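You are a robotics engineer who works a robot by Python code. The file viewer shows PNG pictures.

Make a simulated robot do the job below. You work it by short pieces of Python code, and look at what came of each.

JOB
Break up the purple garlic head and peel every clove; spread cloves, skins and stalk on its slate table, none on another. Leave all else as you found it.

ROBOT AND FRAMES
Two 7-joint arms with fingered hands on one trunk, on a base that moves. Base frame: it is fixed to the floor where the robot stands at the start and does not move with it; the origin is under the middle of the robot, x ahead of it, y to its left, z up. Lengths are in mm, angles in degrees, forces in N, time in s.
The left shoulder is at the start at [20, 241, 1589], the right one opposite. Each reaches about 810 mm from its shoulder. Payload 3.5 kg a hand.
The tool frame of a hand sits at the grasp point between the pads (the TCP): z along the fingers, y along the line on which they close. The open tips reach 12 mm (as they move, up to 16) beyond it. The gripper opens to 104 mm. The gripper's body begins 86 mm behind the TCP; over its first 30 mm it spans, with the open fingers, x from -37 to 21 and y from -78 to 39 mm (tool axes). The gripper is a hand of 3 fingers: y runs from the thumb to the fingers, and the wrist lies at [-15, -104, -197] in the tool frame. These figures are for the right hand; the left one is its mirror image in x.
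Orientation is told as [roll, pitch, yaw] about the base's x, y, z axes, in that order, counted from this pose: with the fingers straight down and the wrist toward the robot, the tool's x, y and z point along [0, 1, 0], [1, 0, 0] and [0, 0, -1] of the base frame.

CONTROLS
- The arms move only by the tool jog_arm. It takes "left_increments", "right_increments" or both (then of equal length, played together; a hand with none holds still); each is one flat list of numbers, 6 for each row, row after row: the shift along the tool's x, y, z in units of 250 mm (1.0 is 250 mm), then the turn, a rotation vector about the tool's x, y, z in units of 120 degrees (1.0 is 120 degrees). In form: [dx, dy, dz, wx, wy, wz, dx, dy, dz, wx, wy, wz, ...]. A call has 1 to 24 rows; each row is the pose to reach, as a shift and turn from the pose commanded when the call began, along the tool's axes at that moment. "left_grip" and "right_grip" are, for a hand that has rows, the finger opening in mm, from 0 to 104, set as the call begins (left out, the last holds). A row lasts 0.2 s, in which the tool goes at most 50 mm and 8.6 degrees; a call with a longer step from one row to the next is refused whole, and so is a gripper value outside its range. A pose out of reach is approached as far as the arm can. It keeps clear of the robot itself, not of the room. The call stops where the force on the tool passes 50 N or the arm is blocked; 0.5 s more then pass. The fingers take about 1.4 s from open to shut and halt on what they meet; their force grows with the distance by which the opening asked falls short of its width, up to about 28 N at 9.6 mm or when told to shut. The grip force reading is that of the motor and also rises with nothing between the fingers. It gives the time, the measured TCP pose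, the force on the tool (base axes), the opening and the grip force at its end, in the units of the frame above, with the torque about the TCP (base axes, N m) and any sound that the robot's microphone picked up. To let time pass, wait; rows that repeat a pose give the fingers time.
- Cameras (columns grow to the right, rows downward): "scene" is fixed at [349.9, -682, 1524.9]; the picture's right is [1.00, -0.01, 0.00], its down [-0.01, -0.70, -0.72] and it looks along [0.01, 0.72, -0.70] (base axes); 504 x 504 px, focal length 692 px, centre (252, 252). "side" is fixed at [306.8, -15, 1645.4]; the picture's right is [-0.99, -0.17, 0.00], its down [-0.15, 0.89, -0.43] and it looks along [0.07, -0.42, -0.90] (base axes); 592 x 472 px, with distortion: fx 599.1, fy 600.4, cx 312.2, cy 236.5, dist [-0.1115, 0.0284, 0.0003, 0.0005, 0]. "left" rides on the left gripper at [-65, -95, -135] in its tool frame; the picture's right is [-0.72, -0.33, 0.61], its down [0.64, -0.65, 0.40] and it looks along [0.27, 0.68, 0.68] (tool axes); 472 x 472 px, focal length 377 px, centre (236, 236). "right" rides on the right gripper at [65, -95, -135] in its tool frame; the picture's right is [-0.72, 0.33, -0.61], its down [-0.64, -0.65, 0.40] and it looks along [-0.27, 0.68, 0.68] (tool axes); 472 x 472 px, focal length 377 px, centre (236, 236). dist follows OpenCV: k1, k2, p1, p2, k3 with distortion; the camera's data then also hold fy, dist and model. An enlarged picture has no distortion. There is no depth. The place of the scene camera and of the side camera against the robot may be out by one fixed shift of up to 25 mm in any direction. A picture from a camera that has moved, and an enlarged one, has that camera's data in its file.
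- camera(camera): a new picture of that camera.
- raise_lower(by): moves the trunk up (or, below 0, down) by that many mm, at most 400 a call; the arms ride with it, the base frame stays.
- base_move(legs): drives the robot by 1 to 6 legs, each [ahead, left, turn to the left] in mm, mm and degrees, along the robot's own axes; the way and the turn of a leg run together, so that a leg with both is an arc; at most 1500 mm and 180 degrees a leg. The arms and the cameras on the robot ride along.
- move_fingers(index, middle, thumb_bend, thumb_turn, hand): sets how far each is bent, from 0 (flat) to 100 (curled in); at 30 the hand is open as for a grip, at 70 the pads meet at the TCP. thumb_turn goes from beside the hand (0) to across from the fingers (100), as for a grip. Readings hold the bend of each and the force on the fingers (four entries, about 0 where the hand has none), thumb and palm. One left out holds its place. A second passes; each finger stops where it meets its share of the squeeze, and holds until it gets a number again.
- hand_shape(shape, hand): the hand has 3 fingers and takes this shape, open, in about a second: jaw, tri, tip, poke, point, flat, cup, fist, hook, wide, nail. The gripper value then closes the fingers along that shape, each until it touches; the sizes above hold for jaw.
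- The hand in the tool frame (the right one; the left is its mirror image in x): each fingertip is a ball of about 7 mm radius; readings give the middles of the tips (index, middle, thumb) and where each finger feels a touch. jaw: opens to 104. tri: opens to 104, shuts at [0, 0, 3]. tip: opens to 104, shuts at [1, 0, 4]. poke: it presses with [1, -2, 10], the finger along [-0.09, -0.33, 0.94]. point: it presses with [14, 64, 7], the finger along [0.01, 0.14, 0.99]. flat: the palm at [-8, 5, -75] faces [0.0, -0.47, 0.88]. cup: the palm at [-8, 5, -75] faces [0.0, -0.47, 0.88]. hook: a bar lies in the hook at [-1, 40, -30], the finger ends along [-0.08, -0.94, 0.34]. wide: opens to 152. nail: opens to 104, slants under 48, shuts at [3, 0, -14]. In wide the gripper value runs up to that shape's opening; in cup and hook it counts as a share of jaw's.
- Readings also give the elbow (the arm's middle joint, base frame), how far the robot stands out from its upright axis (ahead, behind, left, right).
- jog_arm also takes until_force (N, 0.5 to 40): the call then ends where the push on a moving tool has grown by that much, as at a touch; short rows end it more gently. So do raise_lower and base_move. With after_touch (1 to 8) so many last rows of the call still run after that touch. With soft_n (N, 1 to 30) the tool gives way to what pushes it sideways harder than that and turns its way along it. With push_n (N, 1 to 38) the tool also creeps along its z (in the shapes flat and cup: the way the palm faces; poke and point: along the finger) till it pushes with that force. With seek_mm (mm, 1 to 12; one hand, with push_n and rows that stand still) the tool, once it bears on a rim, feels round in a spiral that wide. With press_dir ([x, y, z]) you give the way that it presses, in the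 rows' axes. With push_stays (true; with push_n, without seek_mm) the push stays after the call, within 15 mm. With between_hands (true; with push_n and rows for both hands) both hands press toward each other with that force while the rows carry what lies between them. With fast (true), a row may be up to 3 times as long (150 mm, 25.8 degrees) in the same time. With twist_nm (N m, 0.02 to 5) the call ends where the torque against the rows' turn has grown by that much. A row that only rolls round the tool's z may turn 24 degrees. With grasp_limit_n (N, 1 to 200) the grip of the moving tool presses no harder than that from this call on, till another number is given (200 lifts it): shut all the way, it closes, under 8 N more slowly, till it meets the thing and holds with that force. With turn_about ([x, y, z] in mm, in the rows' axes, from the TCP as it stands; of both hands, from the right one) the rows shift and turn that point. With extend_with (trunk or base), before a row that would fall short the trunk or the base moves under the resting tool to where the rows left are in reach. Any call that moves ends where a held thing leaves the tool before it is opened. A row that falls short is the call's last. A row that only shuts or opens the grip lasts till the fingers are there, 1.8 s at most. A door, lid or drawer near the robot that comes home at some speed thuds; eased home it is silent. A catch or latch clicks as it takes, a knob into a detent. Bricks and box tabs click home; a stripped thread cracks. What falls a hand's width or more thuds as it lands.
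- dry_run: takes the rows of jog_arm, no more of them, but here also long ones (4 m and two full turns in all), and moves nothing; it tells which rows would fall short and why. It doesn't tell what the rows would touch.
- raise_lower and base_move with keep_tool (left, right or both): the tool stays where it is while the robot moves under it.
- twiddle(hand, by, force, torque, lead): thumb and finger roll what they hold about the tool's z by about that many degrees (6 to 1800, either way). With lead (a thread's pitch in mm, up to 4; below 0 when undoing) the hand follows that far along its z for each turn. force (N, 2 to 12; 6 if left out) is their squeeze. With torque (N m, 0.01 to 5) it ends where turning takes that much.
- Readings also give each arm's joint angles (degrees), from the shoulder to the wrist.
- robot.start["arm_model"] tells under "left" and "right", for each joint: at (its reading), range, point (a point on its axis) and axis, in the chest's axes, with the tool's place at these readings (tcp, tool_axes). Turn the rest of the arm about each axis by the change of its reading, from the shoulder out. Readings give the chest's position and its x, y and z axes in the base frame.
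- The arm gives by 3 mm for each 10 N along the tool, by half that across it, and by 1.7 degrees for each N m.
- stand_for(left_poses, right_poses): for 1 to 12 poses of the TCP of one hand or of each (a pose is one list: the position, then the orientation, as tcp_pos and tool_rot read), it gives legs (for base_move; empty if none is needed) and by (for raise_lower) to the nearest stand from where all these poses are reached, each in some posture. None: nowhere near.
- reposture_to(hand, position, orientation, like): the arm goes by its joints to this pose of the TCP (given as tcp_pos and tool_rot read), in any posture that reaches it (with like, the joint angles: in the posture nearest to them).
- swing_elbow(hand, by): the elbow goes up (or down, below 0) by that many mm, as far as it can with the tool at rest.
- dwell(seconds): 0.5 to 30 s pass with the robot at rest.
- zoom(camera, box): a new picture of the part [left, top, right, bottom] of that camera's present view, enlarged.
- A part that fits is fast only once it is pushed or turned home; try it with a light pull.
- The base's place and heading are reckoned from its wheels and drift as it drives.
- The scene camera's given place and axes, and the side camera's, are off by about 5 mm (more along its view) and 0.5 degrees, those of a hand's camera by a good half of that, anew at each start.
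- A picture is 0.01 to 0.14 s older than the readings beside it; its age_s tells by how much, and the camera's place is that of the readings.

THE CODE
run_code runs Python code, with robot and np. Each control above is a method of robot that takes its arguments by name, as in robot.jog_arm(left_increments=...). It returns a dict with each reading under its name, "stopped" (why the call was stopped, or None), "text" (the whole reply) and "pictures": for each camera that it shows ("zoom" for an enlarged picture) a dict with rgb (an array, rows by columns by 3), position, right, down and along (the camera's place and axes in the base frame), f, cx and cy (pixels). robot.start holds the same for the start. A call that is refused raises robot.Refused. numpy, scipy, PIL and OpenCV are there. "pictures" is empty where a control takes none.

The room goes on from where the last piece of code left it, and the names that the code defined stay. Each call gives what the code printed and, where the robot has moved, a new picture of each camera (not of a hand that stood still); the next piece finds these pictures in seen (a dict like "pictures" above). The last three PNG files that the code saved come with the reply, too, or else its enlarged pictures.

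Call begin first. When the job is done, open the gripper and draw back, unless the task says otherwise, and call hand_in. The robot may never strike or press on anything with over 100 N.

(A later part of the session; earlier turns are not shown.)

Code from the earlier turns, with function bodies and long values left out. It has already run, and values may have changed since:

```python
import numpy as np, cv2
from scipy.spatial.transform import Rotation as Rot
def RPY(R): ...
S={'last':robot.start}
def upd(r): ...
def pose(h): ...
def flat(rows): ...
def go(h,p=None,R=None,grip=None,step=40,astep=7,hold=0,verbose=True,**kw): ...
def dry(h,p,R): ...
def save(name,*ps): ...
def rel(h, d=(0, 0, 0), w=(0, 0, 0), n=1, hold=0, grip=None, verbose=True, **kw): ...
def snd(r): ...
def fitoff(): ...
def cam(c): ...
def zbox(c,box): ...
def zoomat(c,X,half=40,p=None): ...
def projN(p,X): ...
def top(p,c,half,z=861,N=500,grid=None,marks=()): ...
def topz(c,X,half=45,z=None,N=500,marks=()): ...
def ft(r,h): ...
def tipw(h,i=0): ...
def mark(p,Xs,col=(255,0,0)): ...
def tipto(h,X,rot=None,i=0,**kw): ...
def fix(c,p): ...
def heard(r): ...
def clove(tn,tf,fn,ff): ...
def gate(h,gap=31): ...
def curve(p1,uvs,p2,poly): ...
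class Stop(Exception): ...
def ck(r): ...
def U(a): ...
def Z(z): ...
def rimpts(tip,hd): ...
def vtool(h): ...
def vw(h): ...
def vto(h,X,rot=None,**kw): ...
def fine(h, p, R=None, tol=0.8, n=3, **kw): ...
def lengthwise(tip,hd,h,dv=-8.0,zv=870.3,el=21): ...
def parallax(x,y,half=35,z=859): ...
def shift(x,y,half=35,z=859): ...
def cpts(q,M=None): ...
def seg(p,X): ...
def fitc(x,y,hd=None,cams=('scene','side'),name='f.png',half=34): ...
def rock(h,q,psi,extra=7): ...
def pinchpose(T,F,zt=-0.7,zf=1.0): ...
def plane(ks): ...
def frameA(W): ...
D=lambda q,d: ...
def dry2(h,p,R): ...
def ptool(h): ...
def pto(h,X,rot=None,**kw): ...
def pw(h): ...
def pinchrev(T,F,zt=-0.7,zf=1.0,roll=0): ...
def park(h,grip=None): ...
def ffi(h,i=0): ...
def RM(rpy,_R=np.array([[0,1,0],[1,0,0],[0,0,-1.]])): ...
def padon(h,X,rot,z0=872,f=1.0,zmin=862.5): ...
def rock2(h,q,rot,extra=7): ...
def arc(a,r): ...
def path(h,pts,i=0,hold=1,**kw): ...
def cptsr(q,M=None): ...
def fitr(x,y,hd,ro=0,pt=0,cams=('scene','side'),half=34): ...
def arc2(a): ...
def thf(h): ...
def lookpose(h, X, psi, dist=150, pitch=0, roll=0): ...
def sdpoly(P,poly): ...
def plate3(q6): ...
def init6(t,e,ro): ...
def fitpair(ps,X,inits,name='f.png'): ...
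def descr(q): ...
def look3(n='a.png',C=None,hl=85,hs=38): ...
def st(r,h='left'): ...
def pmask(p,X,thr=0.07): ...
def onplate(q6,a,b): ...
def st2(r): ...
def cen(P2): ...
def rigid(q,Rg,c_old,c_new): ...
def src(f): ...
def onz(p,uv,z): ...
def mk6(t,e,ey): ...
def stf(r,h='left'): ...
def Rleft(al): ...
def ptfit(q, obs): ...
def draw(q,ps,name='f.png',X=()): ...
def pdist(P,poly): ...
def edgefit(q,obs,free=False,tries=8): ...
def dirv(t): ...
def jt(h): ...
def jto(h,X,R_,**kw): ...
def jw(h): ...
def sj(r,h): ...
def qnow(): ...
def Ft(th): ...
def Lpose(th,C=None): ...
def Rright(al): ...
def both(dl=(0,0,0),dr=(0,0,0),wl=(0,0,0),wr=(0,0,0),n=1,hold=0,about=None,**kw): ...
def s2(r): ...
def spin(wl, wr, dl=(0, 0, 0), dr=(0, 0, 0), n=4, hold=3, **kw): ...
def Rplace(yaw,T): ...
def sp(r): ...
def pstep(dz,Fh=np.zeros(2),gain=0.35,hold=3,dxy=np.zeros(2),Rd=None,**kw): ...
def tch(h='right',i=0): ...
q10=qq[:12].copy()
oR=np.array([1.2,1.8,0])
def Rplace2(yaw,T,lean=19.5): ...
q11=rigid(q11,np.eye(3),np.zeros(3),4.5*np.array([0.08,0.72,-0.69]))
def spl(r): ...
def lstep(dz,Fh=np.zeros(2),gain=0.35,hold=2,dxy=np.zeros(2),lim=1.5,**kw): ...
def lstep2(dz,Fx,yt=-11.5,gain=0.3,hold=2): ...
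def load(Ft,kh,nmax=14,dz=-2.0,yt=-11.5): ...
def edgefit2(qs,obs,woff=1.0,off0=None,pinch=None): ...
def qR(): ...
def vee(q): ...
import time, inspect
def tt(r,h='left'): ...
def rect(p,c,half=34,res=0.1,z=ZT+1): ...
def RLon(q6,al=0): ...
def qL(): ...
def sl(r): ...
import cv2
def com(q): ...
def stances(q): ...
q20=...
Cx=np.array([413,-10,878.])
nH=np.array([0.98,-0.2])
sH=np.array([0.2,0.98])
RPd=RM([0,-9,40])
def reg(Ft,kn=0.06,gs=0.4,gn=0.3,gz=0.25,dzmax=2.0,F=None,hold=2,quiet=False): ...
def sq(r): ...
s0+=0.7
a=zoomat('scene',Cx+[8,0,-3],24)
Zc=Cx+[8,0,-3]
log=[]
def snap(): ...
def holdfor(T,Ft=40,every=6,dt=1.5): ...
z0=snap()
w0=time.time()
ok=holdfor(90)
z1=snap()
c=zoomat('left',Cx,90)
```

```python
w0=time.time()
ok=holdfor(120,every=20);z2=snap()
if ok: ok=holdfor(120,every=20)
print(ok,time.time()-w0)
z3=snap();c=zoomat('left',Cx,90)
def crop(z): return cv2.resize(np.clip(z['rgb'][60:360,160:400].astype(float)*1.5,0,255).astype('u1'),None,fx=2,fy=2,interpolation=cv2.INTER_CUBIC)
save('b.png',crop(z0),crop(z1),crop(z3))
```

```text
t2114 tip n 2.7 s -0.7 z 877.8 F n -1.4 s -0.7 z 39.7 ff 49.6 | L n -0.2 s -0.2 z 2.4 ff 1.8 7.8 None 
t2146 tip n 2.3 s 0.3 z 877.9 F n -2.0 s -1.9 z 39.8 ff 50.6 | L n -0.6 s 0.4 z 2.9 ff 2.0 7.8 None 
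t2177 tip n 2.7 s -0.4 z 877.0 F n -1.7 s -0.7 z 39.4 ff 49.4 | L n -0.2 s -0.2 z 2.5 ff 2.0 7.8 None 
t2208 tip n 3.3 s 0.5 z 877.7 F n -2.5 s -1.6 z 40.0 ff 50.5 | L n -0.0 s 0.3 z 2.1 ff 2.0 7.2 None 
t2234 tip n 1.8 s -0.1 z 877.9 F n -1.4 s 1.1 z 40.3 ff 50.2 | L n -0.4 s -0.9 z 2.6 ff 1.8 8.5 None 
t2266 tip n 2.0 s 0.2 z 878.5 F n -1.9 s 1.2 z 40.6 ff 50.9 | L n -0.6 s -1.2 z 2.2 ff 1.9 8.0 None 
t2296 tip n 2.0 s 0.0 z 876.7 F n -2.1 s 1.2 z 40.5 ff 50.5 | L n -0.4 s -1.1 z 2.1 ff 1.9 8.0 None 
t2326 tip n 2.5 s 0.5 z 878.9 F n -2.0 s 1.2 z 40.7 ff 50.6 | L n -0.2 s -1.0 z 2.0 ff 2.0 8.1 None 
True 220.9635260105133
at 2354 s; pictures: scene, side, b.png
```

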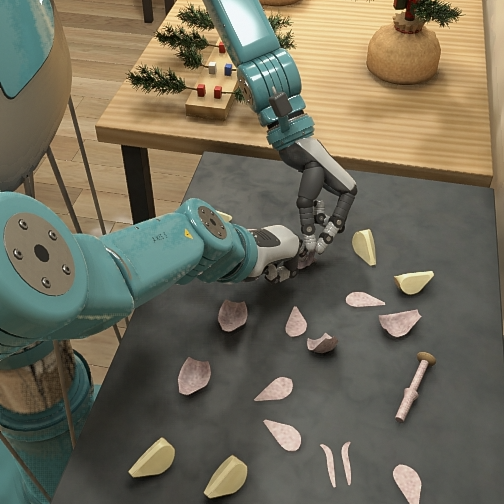

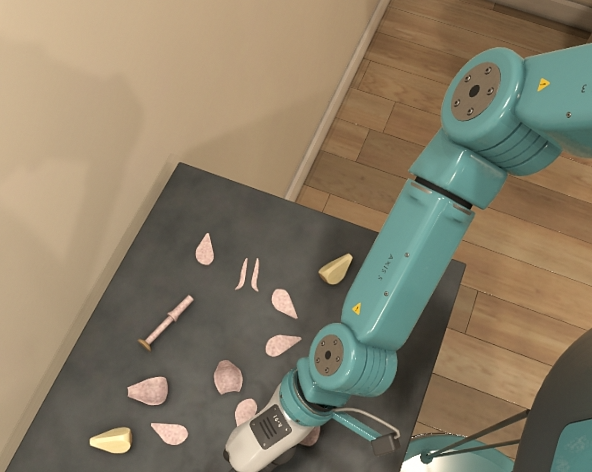

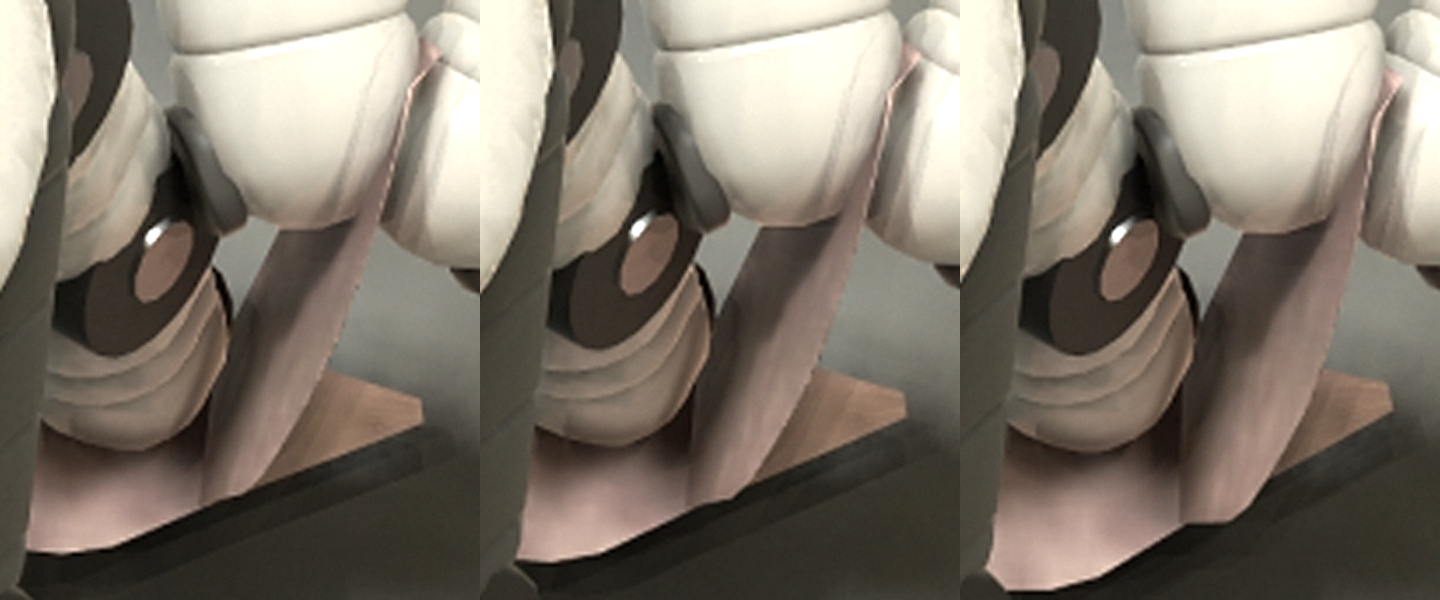

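```python
for k in range(20):
    r=reg(0,kn=0.03,gz=0.3,hold=1,quiet=True)
    if r['right_wrist_force'][2]<3:break
sq(r)
r=rel('right',(-3,-3,5),n=3,hold=1,verbose=False);sq(r)
r=rel('right',(-22,-28,35),n=5,hold=1,verbose=False);sq(r)
r=go('right',[335,-135,965],[5,-15,22],step=15,astep=6,hold=1,verbose=False)
r=rel('left',(0,0,10),n=4,hold=2,verbose=False);sl(r)
Cx=np.array([415,-10,888.])
a=zoomat('scene',Cx,36);b=zoomat('right',Cx,55);c=zoomat('left',Cx,100)
q=qL();draw(q,[a,b,c],'a.png',X=[pw('left')]);save('b.png',a,b,c)
```

```text
t2365 tip n 2.8 s -0.7 z 878.8 F n -1.0 s -0.5 z 2.9 ff 5.0 | L n 1.3 s 1.9 z 2.3 ff 3.0 5.3 None 
t2366 tip n 1.2 s -3.8 z 883.3 F n -0.4 s 0.0 z -0.1 ff 0.0 | L n -0.2 s -0.0 z 1.3 ff 2.9 3.0 None 
t2367 tip n -14.7 s -33.8 z 919.0 F n 0.4 s 0.3 z 0.9 ff 0.0 | L n 0.5 s 0.4 z 1.6 ff 2.8 3.1 None 
pw [435.3 -11.2 908.1] tcp [437.8, -8.6, 909.4] F [-1.0, 0.1, -0.3] T [0.01, -0.01, -0.04] ff 2.4 2.4 open 0.0 None 
   tips [[-1.0, 3.4, 3.5], [9.2, -3.1, -53.2], [0.5, -7.5, 3.1]] touch [[0.1, 0.1, 3.8], None, [-0.6, -1.0, 2.6]] gripF 3.0
at 2370 s; pictures: scene, right, left, side, a.png, b.png
```

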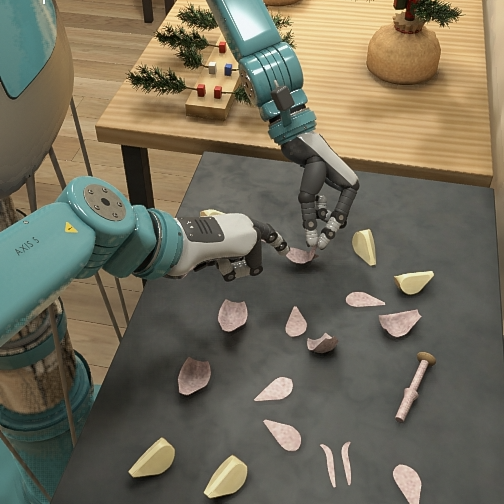

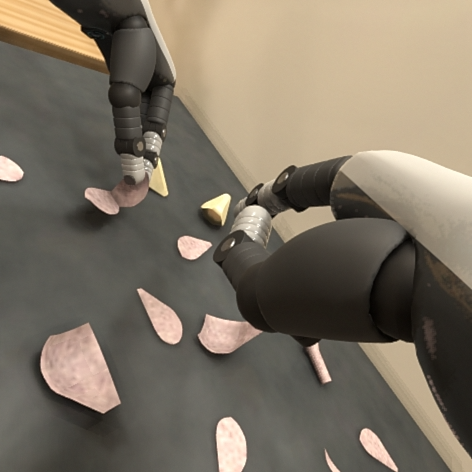

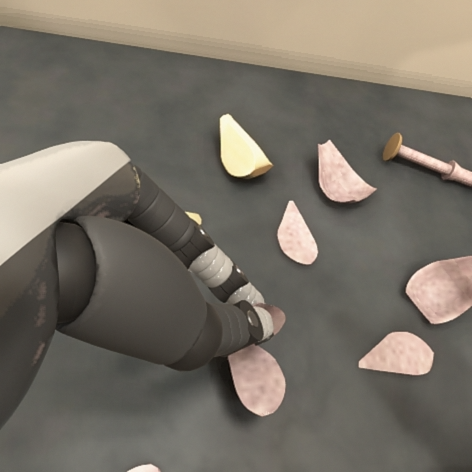

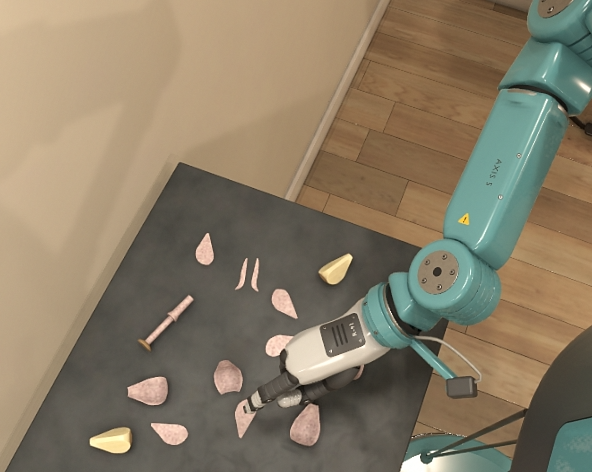

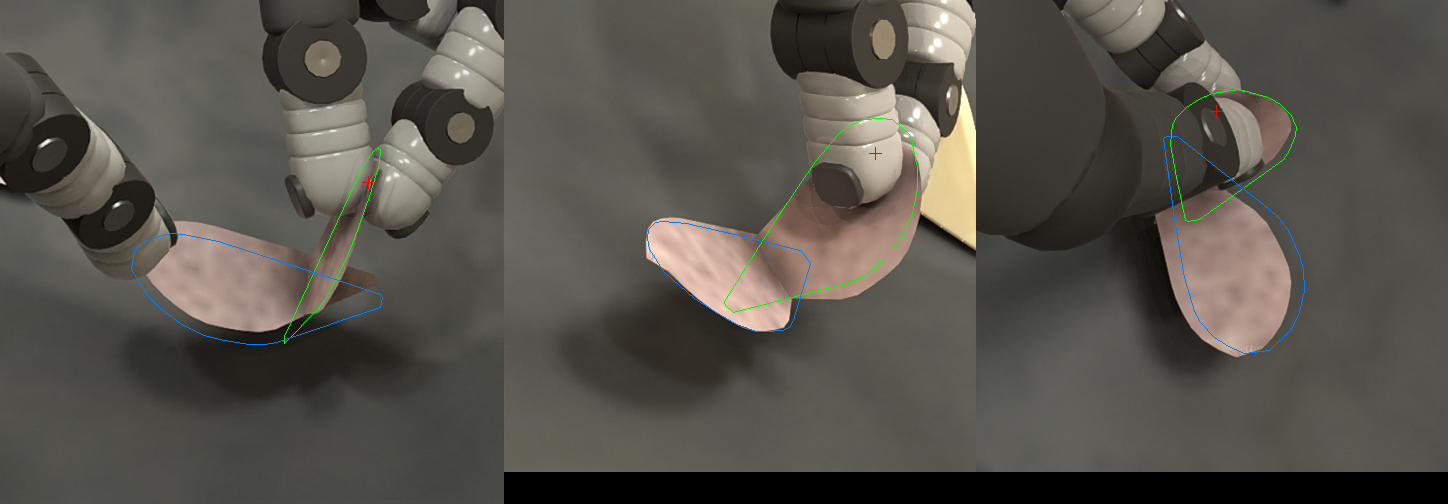

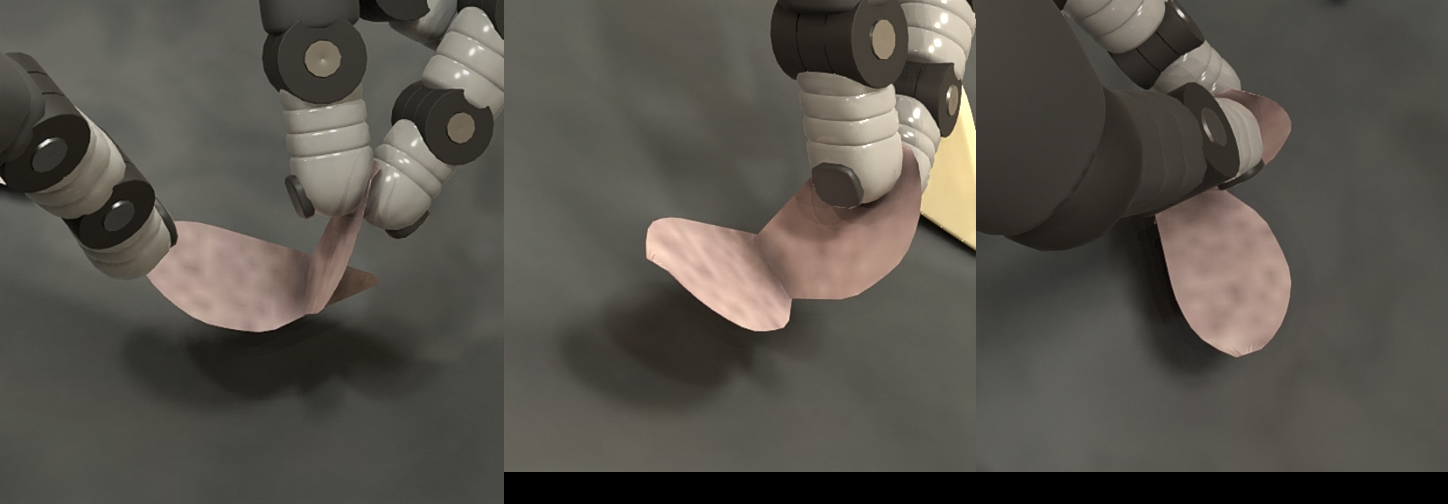

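```python
obs=[(1,a,[(178,221),(200,223),(250,238),(308,254),(350,267),(376,275),(378,282),(330,305),(300,318),(262,331),(225,327),(190,314),(160,287)]),
(0,a,[(312,250),(328,220),(310,313),(323,311),(345,270),(358,230),(376,168)]),
(1,b,[(252,234),(200,225),(165,217),(150,221),(142,240),(143,258),(180,285),(225,318),(260,331),(282,325),(287,300)]),
(0,b,[(252,234),(280,207),(305,183),(288,298),(330,299),(355,295),(390,268),(412,228),(417,190),(412,158)]),
(0,c,[(248,90),(275,94),(300,104),(315,125),(308,145),(290,162)]),
(1,c,[(180,215),(190,265),(202,305),(225,340),(260,357),(285,349),(307,318),(315,280),(305,240),(280,208),(252,190)])]
q22=edgefit2([q],obs,woff=0.7,off0=[-0.8,3.9,-1,0]);descr(q22)
RA=plate3(q22[:6])[1];print('pinch in A',RA.T@(pw('left')-q22[:3]))
pL7,RL7=pose('left');q7=q22.copy()
Rg=Rot.from_euler('z',-42,degrees=True).as_matrix()@plate3(q20[:6])[1]@RA.T
C0=com(q7);C1=np.array([420,-8,com(q20)[2]+6])
p_,R_=C1+Rg@(pL7-C0),Rg@RL7
print(Rot.from_matrix(R_@RM([0,0,0]).T).as_euler('xyz',degrees=True),p_,'wrist',p_+R_@[15,-104,-197]);dry2('left',p_,R_)
qt=rigid(q7,Rg,C0,C1);descr(qt)
RB=plate3(qt[6:])[1]
def RRon(q6,al):
    Rm=plate3(q6)[1];z=-(Rm[:,0]*np.cos(np.radians(al))+Rm[:,1]*np.sin(np.radians(al)));y=Rm[:,2]
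    return np.stack([np.cross(y,z),y,z],1)
RRb=RRon(qt[6:],64);print(Rot.from_matrix(RRb@RM([0,0,0]).T).as_euler('xyz',degrees=True));dry2('right',onplate(qt[6:],41,5),RRb)
```

```text
rms 0.75 [ 0.   3.1 -1.2  0.2]
P tip [421.8  -7.1 869.5] ex [0.3, -0.15, 0.94] ey [0.21, 0.97, 0.09] n [-0.93, 0.17, 0.32] zmin 869.5 zmax 917.2 cross at 12.7 [425.6  -9.  881.5] seam in plate [-0.03, 1.0, -0.0]
Q tip [440.1  -5.5 877.4] ex [-0.95, -0.15, 0.28] ey [-0.11, 0.98, 0.16] n [-0.29, 0.12, -0.95] zmin 877.3 zmax 891.9 cross at 15.0 [425.8  -7.7 881.6] seam in plate [-0.32, 0.95, -0.0]
seam dir [0.2, 0.98, 0.06] angle 89.49094747400771
pinch in A [41.   2.2 -0.9]
[  9.9  32.6 -61.1] [413.  -30.6 885.7] wrist [ 405.1  -55.8 1107.4]
left [413. -31. 886.]  every row is in reach
P tip [438.6  -1.2 867.7] ex [-0.7, -0.6, 0.38] ey [0.67, -0.37, 0.64] n [-0.25, 0.71, 0.66] zmin 866.3 zmax 890.4 cross at 12.7 [429.7  -8.9 872.5] seam in plate [-0.03, 1.0, 0.0]
Q tip [437.3 -21.1 866.9] ex [-0.45, 0.79, 0.43] ey [0.58, -0.11, 0.81] n [0.68, 0.61, -0.4] zmin 865.2 zmax 893.3 cross at 15.0 [430.6  -9.3 873.3] seam in plate [-0.32, 0.95, -0.0]
seam dir [0.69, -0.35, 0.63] angle 89.4909474740077
[ 1.8 23.8 41.7]
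right [422.  11. 888.]  every row is in reach
at 2370 s; pictures: scene, side
```

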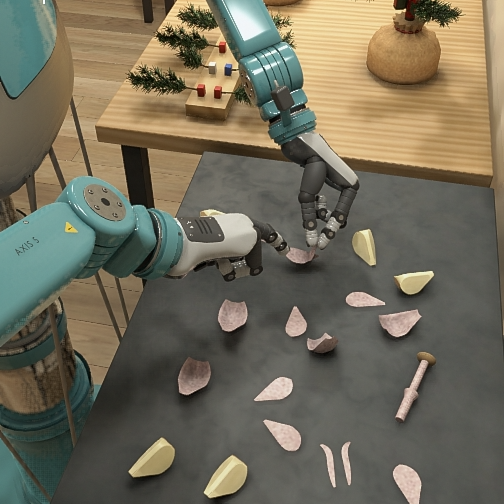

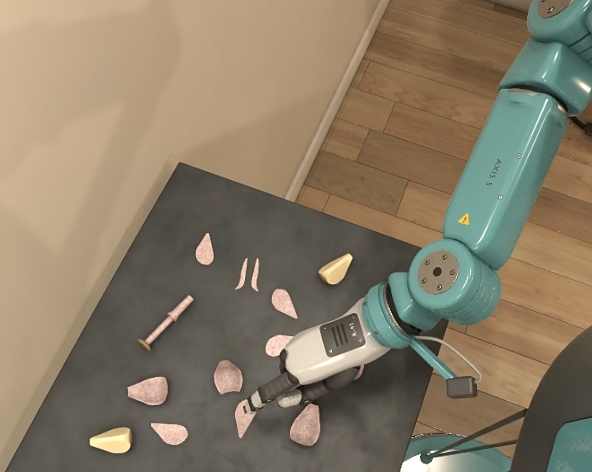

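```python
r=go('right',[300,-260,1000],[0,-5,28],step=25,hold=1,verbose=False)
r=rel('right',n=1,grasp_limit_n=200,verbose=False)
r=upd(robot.hand_shape(shape='tip',hand='right'))
r=rel('right',n=1,hold=6,grip=13,verbose=False)
r=rel('left',(0,0,12),n=2,verbose=False)
r=go('left',p_+[0,0,16],R_,step=5,astep=5,hold=1,verbose=False);st(r)
r=go('left',p_,R_,step=3,astep=5,hold=1,verbose=False);st(r)
r=rel('left',(0,0,-9),n=18,until_force=1.5,verbose=False);st(r)
q=qL();descr(q)
Cx=np.array([420,-8,872.])
a=zoomat('scene',Cx,36);b=zoomat('right',Cx,45);c=zoomat('left',Cx,100)
draw(q,[a,b,c],'a.png',X=[pw('left')])
```

```text
[411.9 -26.6 900.7] F [0.7, -0.1, -0.2] ff 2.0 2.2 open 0.0 None 
[411.  -27.7 884.7] F [-0.7, 0.0, 0.5] ff 2.1 2.0 open 0.0 None 
[410.6 -27.5 884.1] F [0.5, -0.2, 0.4] ff 1.9 1.9 open 0.0 None 
P tip [437.8  -0.9 868.3] ex [-0.7, -0.6, 0.38] ey [0.67, -0.37, 0.65] n [-0.25, 0.71, 0.66] zmin 867.0 zmax 891.1 cross at 12.7 [428.9  -8.6 873.1] seam in plate [-0.03, 1.0, -0.0]
Q tip [436.5 -20.8 867.6] ex [-0.45, 0.79, 0.43] ey [0.58, -0.11, 0.81] n [0.68, 0.61, -0.41] zmin 865.9 zmax 893.9 cross at 15.0 [429.8  -9.  874. ] seam in plate [-0.32, 0.95, -0.0]
seam dir [0.69, -0.35, 0.63] angle 89.49094747400768
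at 2386 s; pictures: scene, right, left, side, a.png
```

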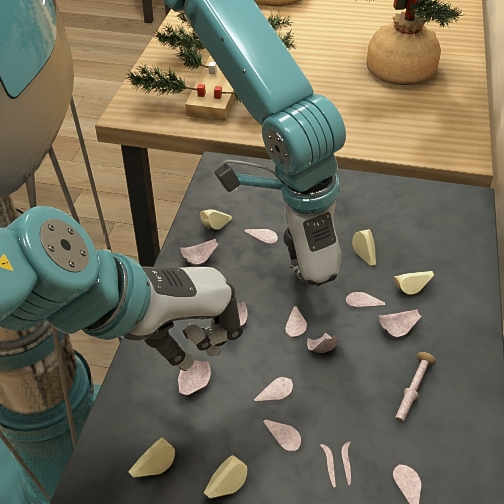

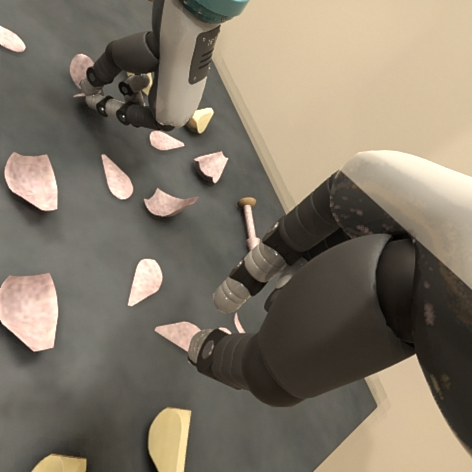

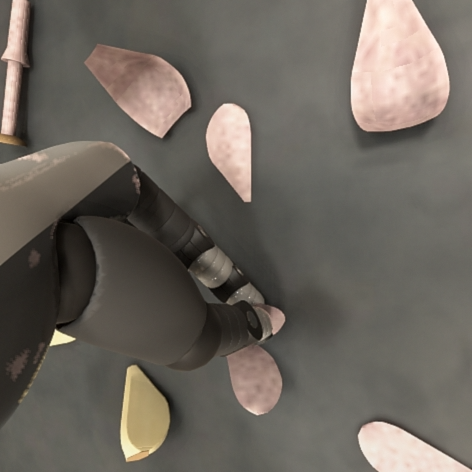

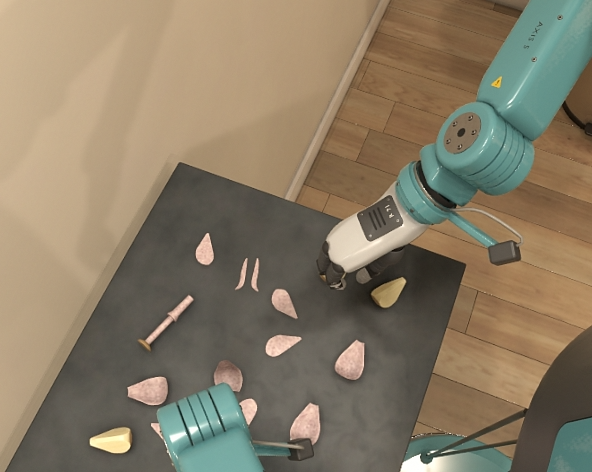

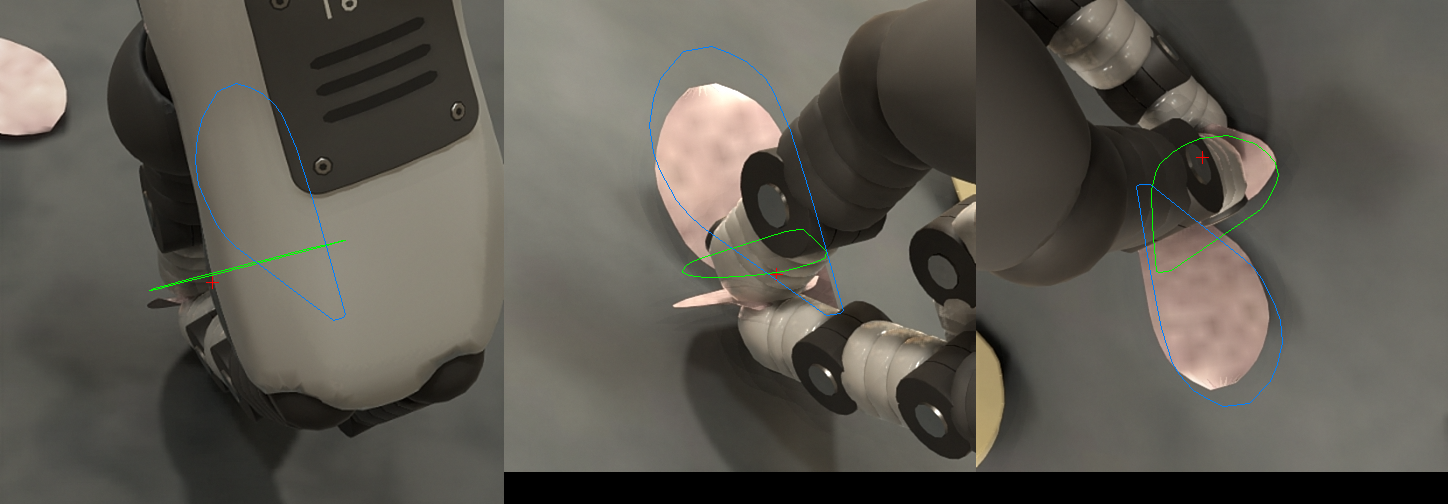

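```python
print([l for l in S['last']['text'].split('\n') if 'short' in l or 'stop' in l or 'joint angles' in l or 'elbow' in l])
p0,R0_=pose('left')
for dy in (0,15,30):
    dry2('left',p0+[0,dy,-9],R0_)
```

```text
['left_joint angles: [52.7, -20.7, -101.3, 21.3, 63.3, -53.0, -11.3]', 'left_elbow: [234.6, 106.2, 1259.1]', "left hand out of reach, approached as far as the arm can: row 10 (row 10: the arm would meet the robot's body; short by 4.0 mm and 0.0 degrees)", 'right_joint angles: [31.4, 76.1, -84.8, 126.4, -5.3, -31.8, 71.0]', 'right_elbow: [79.1, -524.3, 1349.2]']
left [412. -30. 877.]  left hand would fall short: row 3, 4, 5, 6 (row 3: the arm would meet the robot's body; short by 4.0 mm and 0.0 degrees; the last pose is in reach with the trunk moved by
left [412. -15. 877.]  every row is in reach
left [412.  -0. 877.]  every row is in reach
at 2386 s; pictures: scene, side
```

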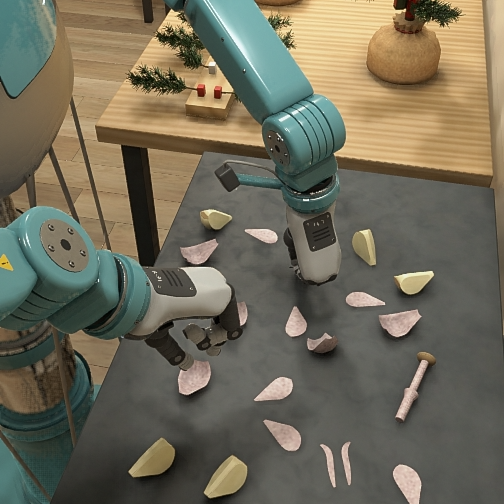

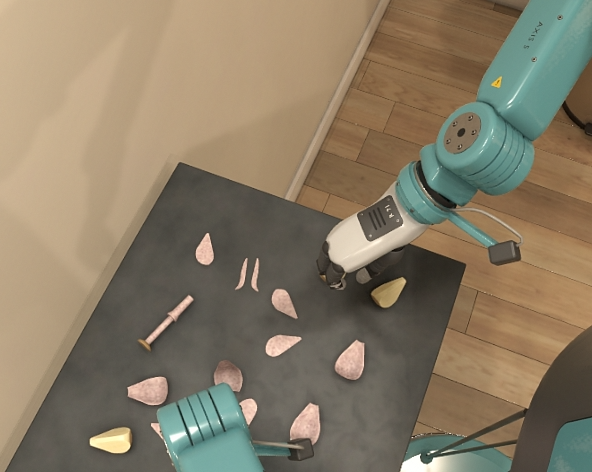

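```python
dry2('right',np.array([424,23,880.]),RRb)
Rn=RM([8,28,-58])
r=pto('left',[412,-16,884],Rn,step=3,astep=3,hold=1,verbose=False);st(r);print([l for l in r['text'].split('\n') if 'short' in l])
r=rel('left',(0,0,-9),n=18,until_force=1.5,verbose=False);st(r);print([l for l in r['text'].split('\n') if 'short' in l])
q=qL();descr(q)
Cx=np.array([420,4,872.])
b=zoomat('right',Cx,45);c=zoomat('left',Cx,100)
draw(q,[b,c],'a.png',X=[pw('left')])
```

```text
right [424.  23. 880.]  right hand would fall short: row 4, 5, 6 (row 4: the arm would meet the other arm; short by 15.0 mm and 1.0 degrees; the last pose is in reach with the trunk moved by -25
[411.5 -16.  882.7] F [0.4, -0.2, 0.0] ff 1.9 1.9 open 0.0 None 
[]
[412.1 -17.8 875.3] F [0.6, -0.7, 0.5] ff 2.3 2.8 open 0.1 None stopped in row 18 (left hand): the force on the tool changed
[]
P tip [437.6  10.  857.6] ex [-0.67, -0.62, 0.42] ey [0.68, -0.28, 0.68] n [-0.31, 0.74, 0.6] zmin 856.2 zmax 882.4 cross at 12.7 [429.1   2.2 862.9] seam in plate [-0.03, 1.0, -0.0]
Q tip [437.6 -10.  858.4] ex [-0.51, 0.78, 0.36] ey [0.57, -0.01, 0.82] n [0.65, 0.62, -0.44] zmin 855.3 zmax 881.9 cross at 15.0 [430.    1.8 863.8] seam in plate [-0.32, 0.95, 0.0]
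seam dir [0.7, -0.26, 0.67] angle 89.4909474740077
at 2391 s; pictures: scene, left, side, a.png
```

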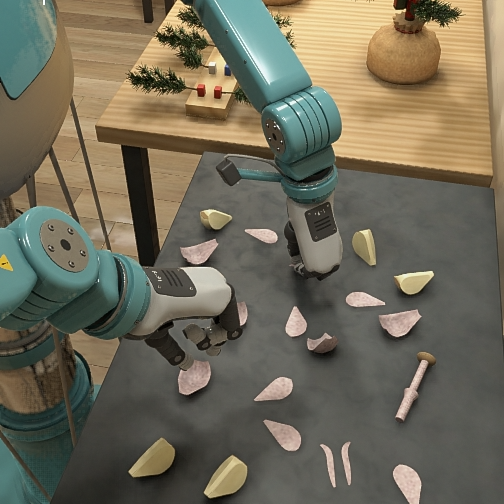

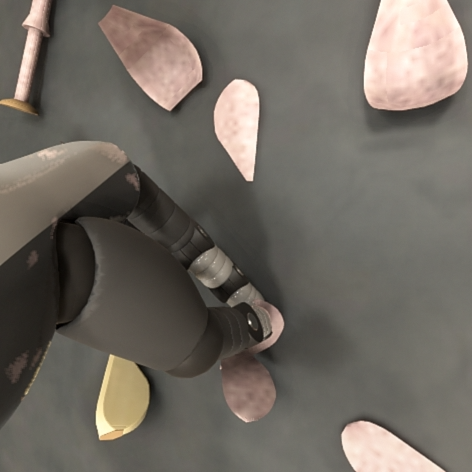

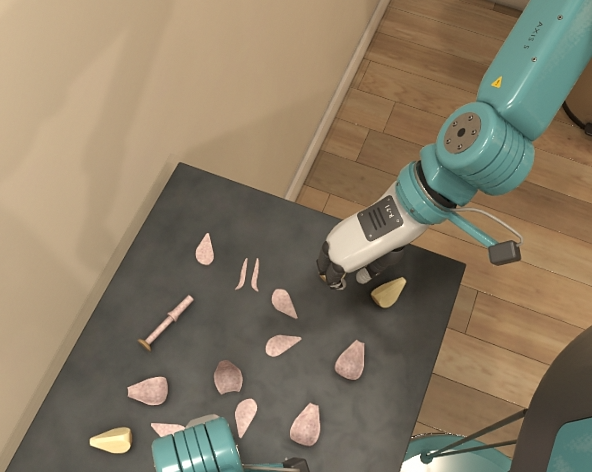

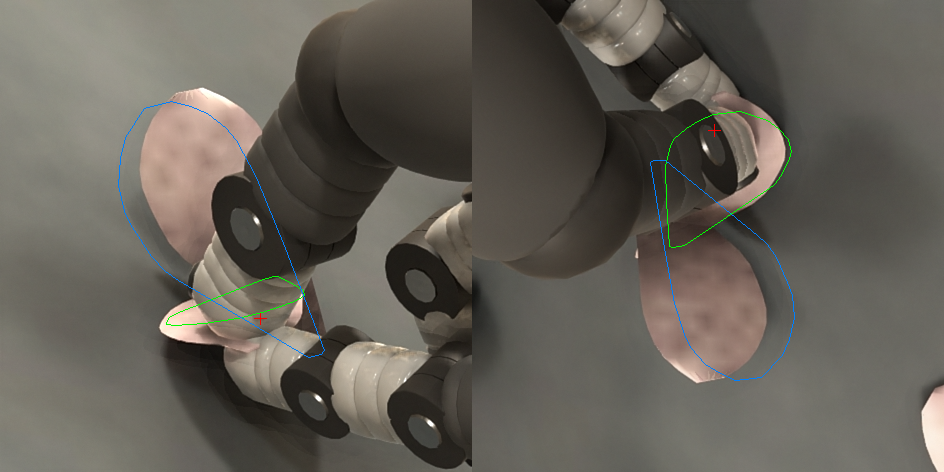

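```python
r=rel('left',(0,0,1.2),n=1,hold=1,verbose=False)
r=rel('left',n=1,hold=6,grip=12,verbose=False);st(r)
p_,R_=pose('left')
r=rel('left',-R_[:,2]*30,n=6,hold=1,verbose=False);st(r)
r=rel('left',(0,25,40),n=3,verbose=False,grasp_limit_n=200)
r=go('left',[400,170,1010],[0,-5,-50],step=25,hold=1,verbose=False)
r=upd(robot.hand_shape(shape='point',hand='left'))
a=zoomat('scene',Cx,36);b=zoomat('right',Cx,45);c=zoomat('left',Cx,60)
qq=fitpair([a,b,c],Cx,[rigid(qt,np.eye(3),np.zeros(3),np.array([0,12,-6.]))]);save('b.png',a,b,c)
```

```text
[413.3 -17.4 876. ] F [-0.2, 0.0, -0.2] ff 0.0 0.1 open 11.6 None 
[416.5 -31.4 902.8] F [-0.2, -0.3, -0.6] ff 0.0 0.1 open 11.6 None 
rms 0.8 offs [-1.1  2.2 -1.8  0.1]
P tip [439.6  10.7 862.2] ex [-0.69, -0.64, 0.34] ey [0.66, -0.37, 0.65] n [-0.3, 0.67, 0.68] zmin 860.8 zmax 883.3 cross at 13.8 [430.1   1.8 866.9] seam in plate [-0.17, 0.99, 0.0]
Q tip [438.2 -10.1 862.9] ex [-0.47, 0.81, 0.36] ey [0.64, 0.04, 0.77] n [0.6, 0.59, -0.53] zmin 860.5 zmax 885.8 cross at 14.2 [431.5   1.4 868. ] seam in plate [-0.36, 0.93, -0.0]
seam dir [0.77, -0.25, 0.59] angle 81.78677208229674
at 2400 s; pictures: scene, left, side, f.png, b.png
```

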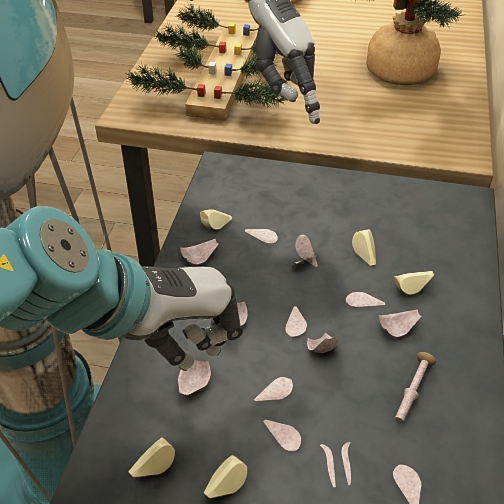

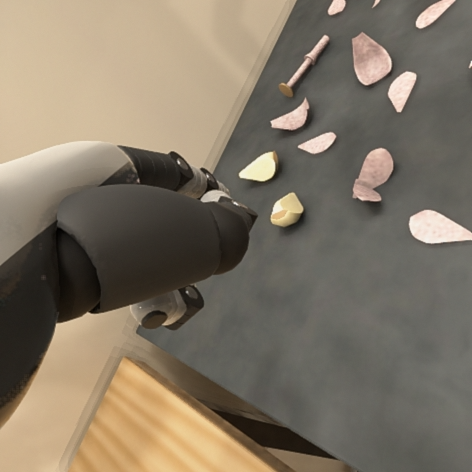

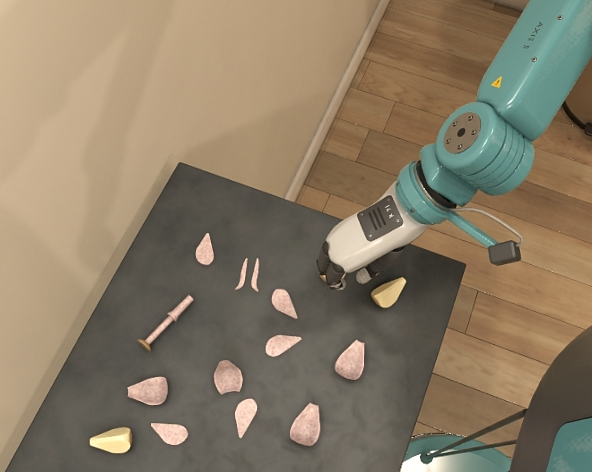

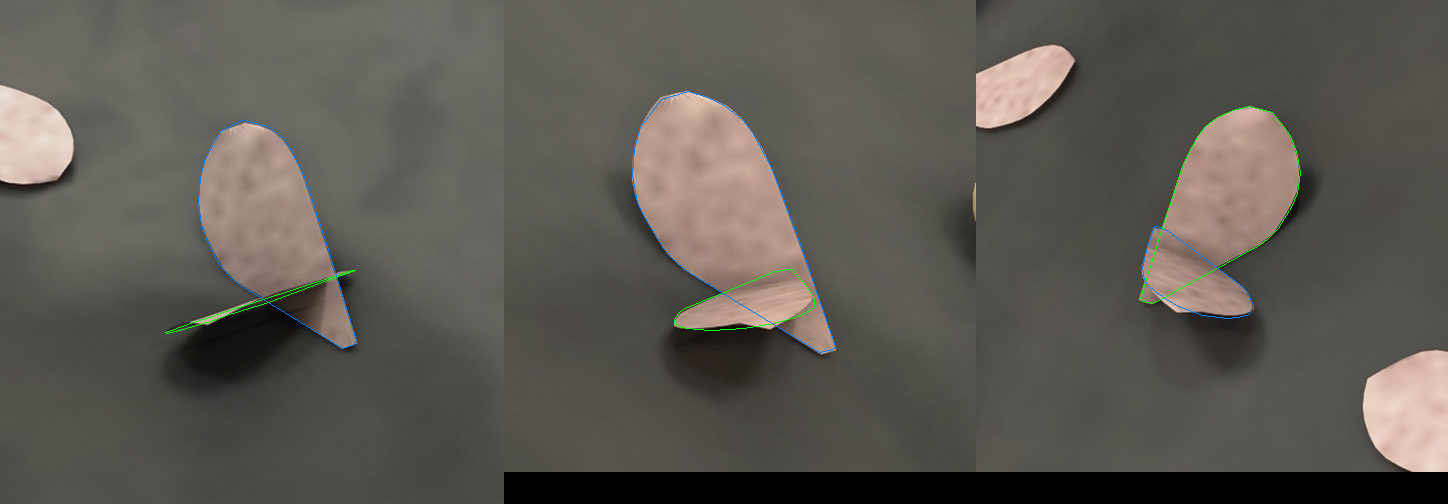

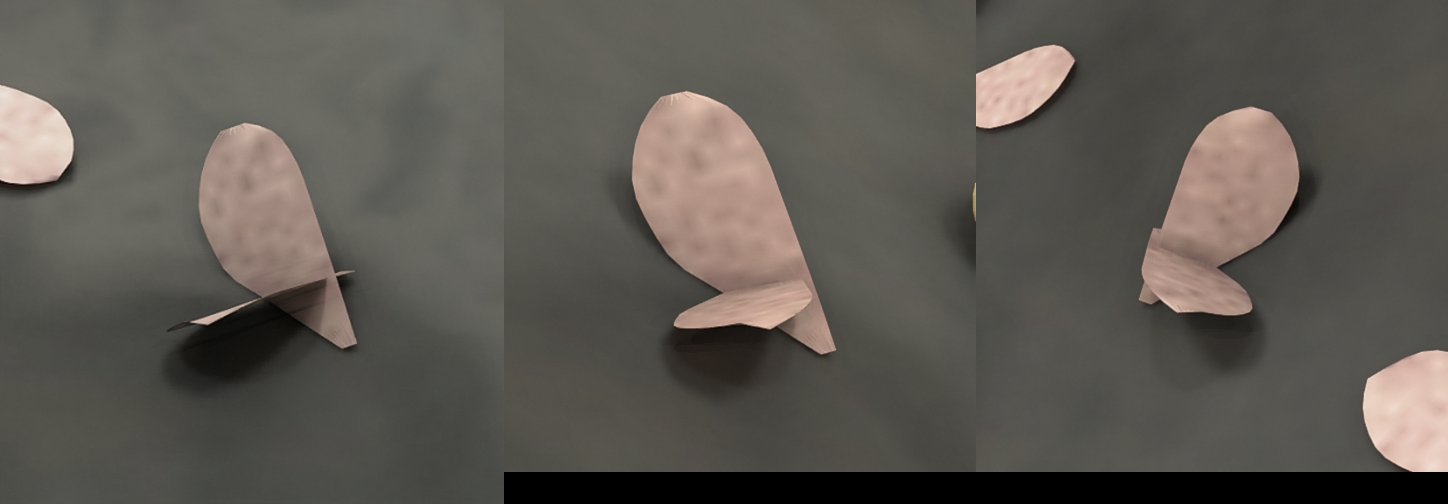

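```python
print('now',vee(qq[:12])[2],'q10',vee(q10)[2],'q11',vee(q11)[2])
def rel_pose(q):
    RA=plate3(q[:6])[1];RB=plate3(q[6:12])[1]
    return (RA.T@(q[6:9]-q[:3])).round(1),(RA.T@RB).round(2).tolist()
for nm in ['q1','q3','q5','q6','q7','q8','q10','q11','qq']:
    if nm in globals(): print(nm,*rel_pose(globals()[nm]),'L %.1f'%vee(globals()[nm][:12])[2])
views=[a,b,c]
for P_,rp in(([400,90,975],[0,-5,-20]),([470,120,985],[0,0,-85])):
    r=go('left',P_,rp,step=25,hold=2,verbose=False)
    views.append(zoomat('left',Cx,75))
r=go('left',[400,170,1010],[0,-5,-50],step=25,hold=1,verbose=False)
q23=fitpair([views[i] for i in (0,1,2,3,4)],Cx,[qq[:12],rigid(qt,np.eye(3),np.zeros(3),np.array([0,12,-6.]))]);print(rel_pose(q23),vee(q23[:12])[2])
```

```text
now 52.45513851314125 q10 49.57418719176341 q11 50.4527103778308
q1 [ 12.    5.6 -13.8] [[-0.03, -0.01, -1.0], [-0.29, 0.96, 0.0], [0.96, 0.29, -0.03]] L 52.5
q3 [ 11.9   6.2 -14.3] [[0.01, -0.04, -1.0], [-0.32, 0.95, -0.04], [0.95, 0.32, -0.0]] L 50.7
q5 [ 12.7   6.1 -14.3] [[0.0, -0.03, -1.0], [-0.32, 0.95, -0.03], [0.95, 0.32, -0.01]] L 50.5
q6 [ 12.7   6.1 -14.3] [[0.0, -0.03, -1.0], [-0.32, 0.95, -0.03], [0.95, 0.32, -0.01]] L 50.5
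q7 [ 12.7   6.1 -14.3] [[0.0, -0.03, -1.0], [-0.32, 0.95, -0.03], [0.95, 0.32, -0.01]] L 50.5
q8 [ 12.7   6.1 -14.3] [[0.0, -0.03, -1.0], [-0.32, 0.95, -0.03], [0.95, 0.32, -0.01]] L 50.5
q10 [ 13.9   7.  -13.9] [[0.0, 0.04, -1.0], [-0.32, 0.95, 0.03], [0.95, 0.32, 0.01]] L 49.6
q11 [ 12.7   6.1 -14.3] [[0.0, -0.03, -1.0], [-0.32, 0.95, -0.03], [0.95, 0.32, -0.01]] L 50.5
qq [ 14.5   7.2 -13.1] [[-0.07, -0.2, -0.98], [-0.38, 0.91, -0.16], [0.92, 0.36, -0.14]] L 52.5
rms 0.65 offs [-1.   2.3 -2.   0.1  0.6  0.6 -1.1  0.2]
P tip [439.5  10.6 862.1] ex [-0.69, -0.64, 0.34] ey [0.66, -0.37, 0.65] n [-0.29, 0.67, 0.68] zmin 860.8 zmax 883.2 cross at 13.5 [430.2   2.  866.7] seam in plate [-0.2, 0.98, 0.0]
Q tip [438.3  -9.9 862.7] ex [-0.47, 0.81, 0.36] ey [0.66, 0.06, 0.75] n [0.58, 0.59, -0.56] zmin 860.6 zmax 885.4 cross at 14.2 [431.6   1.5 867.7] seam in plate [-0.36, 0.93, -0.0]
seam dir [0.79, -0.24, 0.57] angle 81.19890977807665
(array([ 14.1,   7.2, -13.1]), [[-0.07, -0.24, -0.97], [-0.38, 0.9, -0.2], [0.92, 0.35, -0.15]]) 52.74622831891699
at 2406 s; pictures: scene, left, side
```

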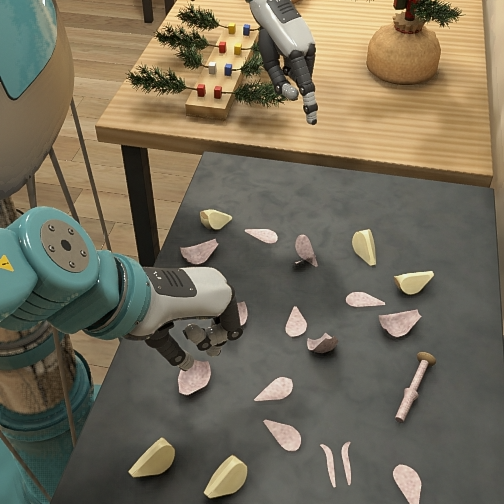

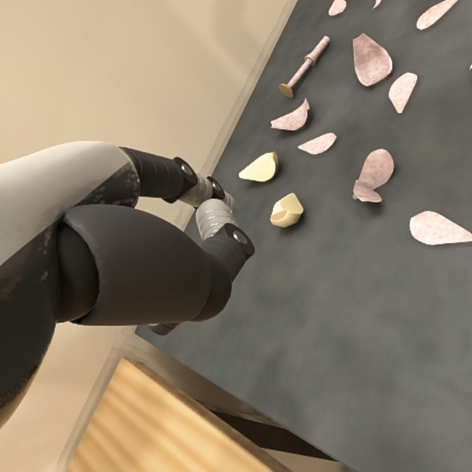

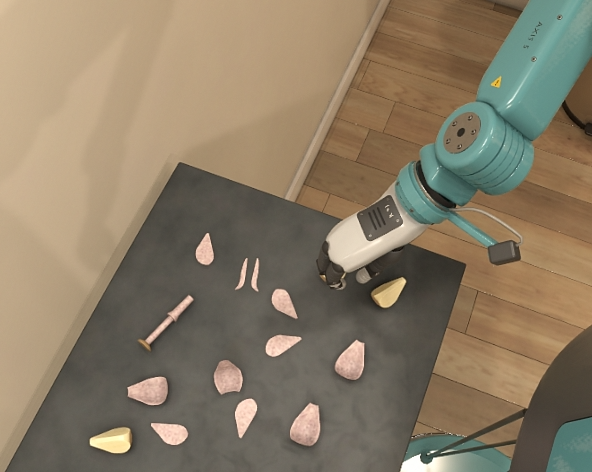

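```python
qB=q23[6:12];RB=plate3(qB)[1]
RRb=RRon(qB,62);print(Rot.from_matrix(RRb@RM([0,0,0]).T).as_euler('xyz',degrees=True))
RRb=RM([0,27,43]);print((RB.T@RRb).round(2).tolist())
PB=onplate(qB,41,4.0)+np.array([0.8,1.0,-1.0]);print(PB);dry2('right',PB,RRb)
r=go('left',[380,200,1030],[0,-5,-50],step=25,hold=1,verbose=False)
r=pto('right',PB+[0,-40,80],RM([0,10,36]),step=25,astep=6,verbose=False)
r=pto('right',PB-RRb[:,2]*40,RRb,step=15,astep=6,hold=1,verbose=False);st(r,'right')
r=pto('right',PB-RRb[:,2]*14,RRb,step=4,hold=2,verbose=False);st(r,'right');print([l for l in r['text'].split('\n') if 'short' in l])
a=zoomat('scene',Cx+[0,8,8],36);b=zoomat('right',PB+[0,0,-8],90);c=zoomat('left',Cx+[0,8,8],55)
draw(q23,[a,b,c],'a.png',X=[pw('right')-oR,tipw('right',0)-oR,tipw('right',2)-oR])
```

```text
[-2.5 34.1 45.4]
[[0.91, 0.02, -0.41], [-0.41, 0.13, -0.9], [0.03, 0.99, 0.12]]
[422.4  24.4 879.3]
right [422.  24. 879.]  every row is in reach
[435.6  36.6 915.1] F [-0.6, 0.4, 1.1] ff 0.0 0.0 open 12.7 None 
[428.   28.3 891.8] F [-0.2, 0.6, -0.1] ff 0.1 0.0 open 12.7 None 
[]
at 2414 s; pictures: scene, right, left, side, a.png
```

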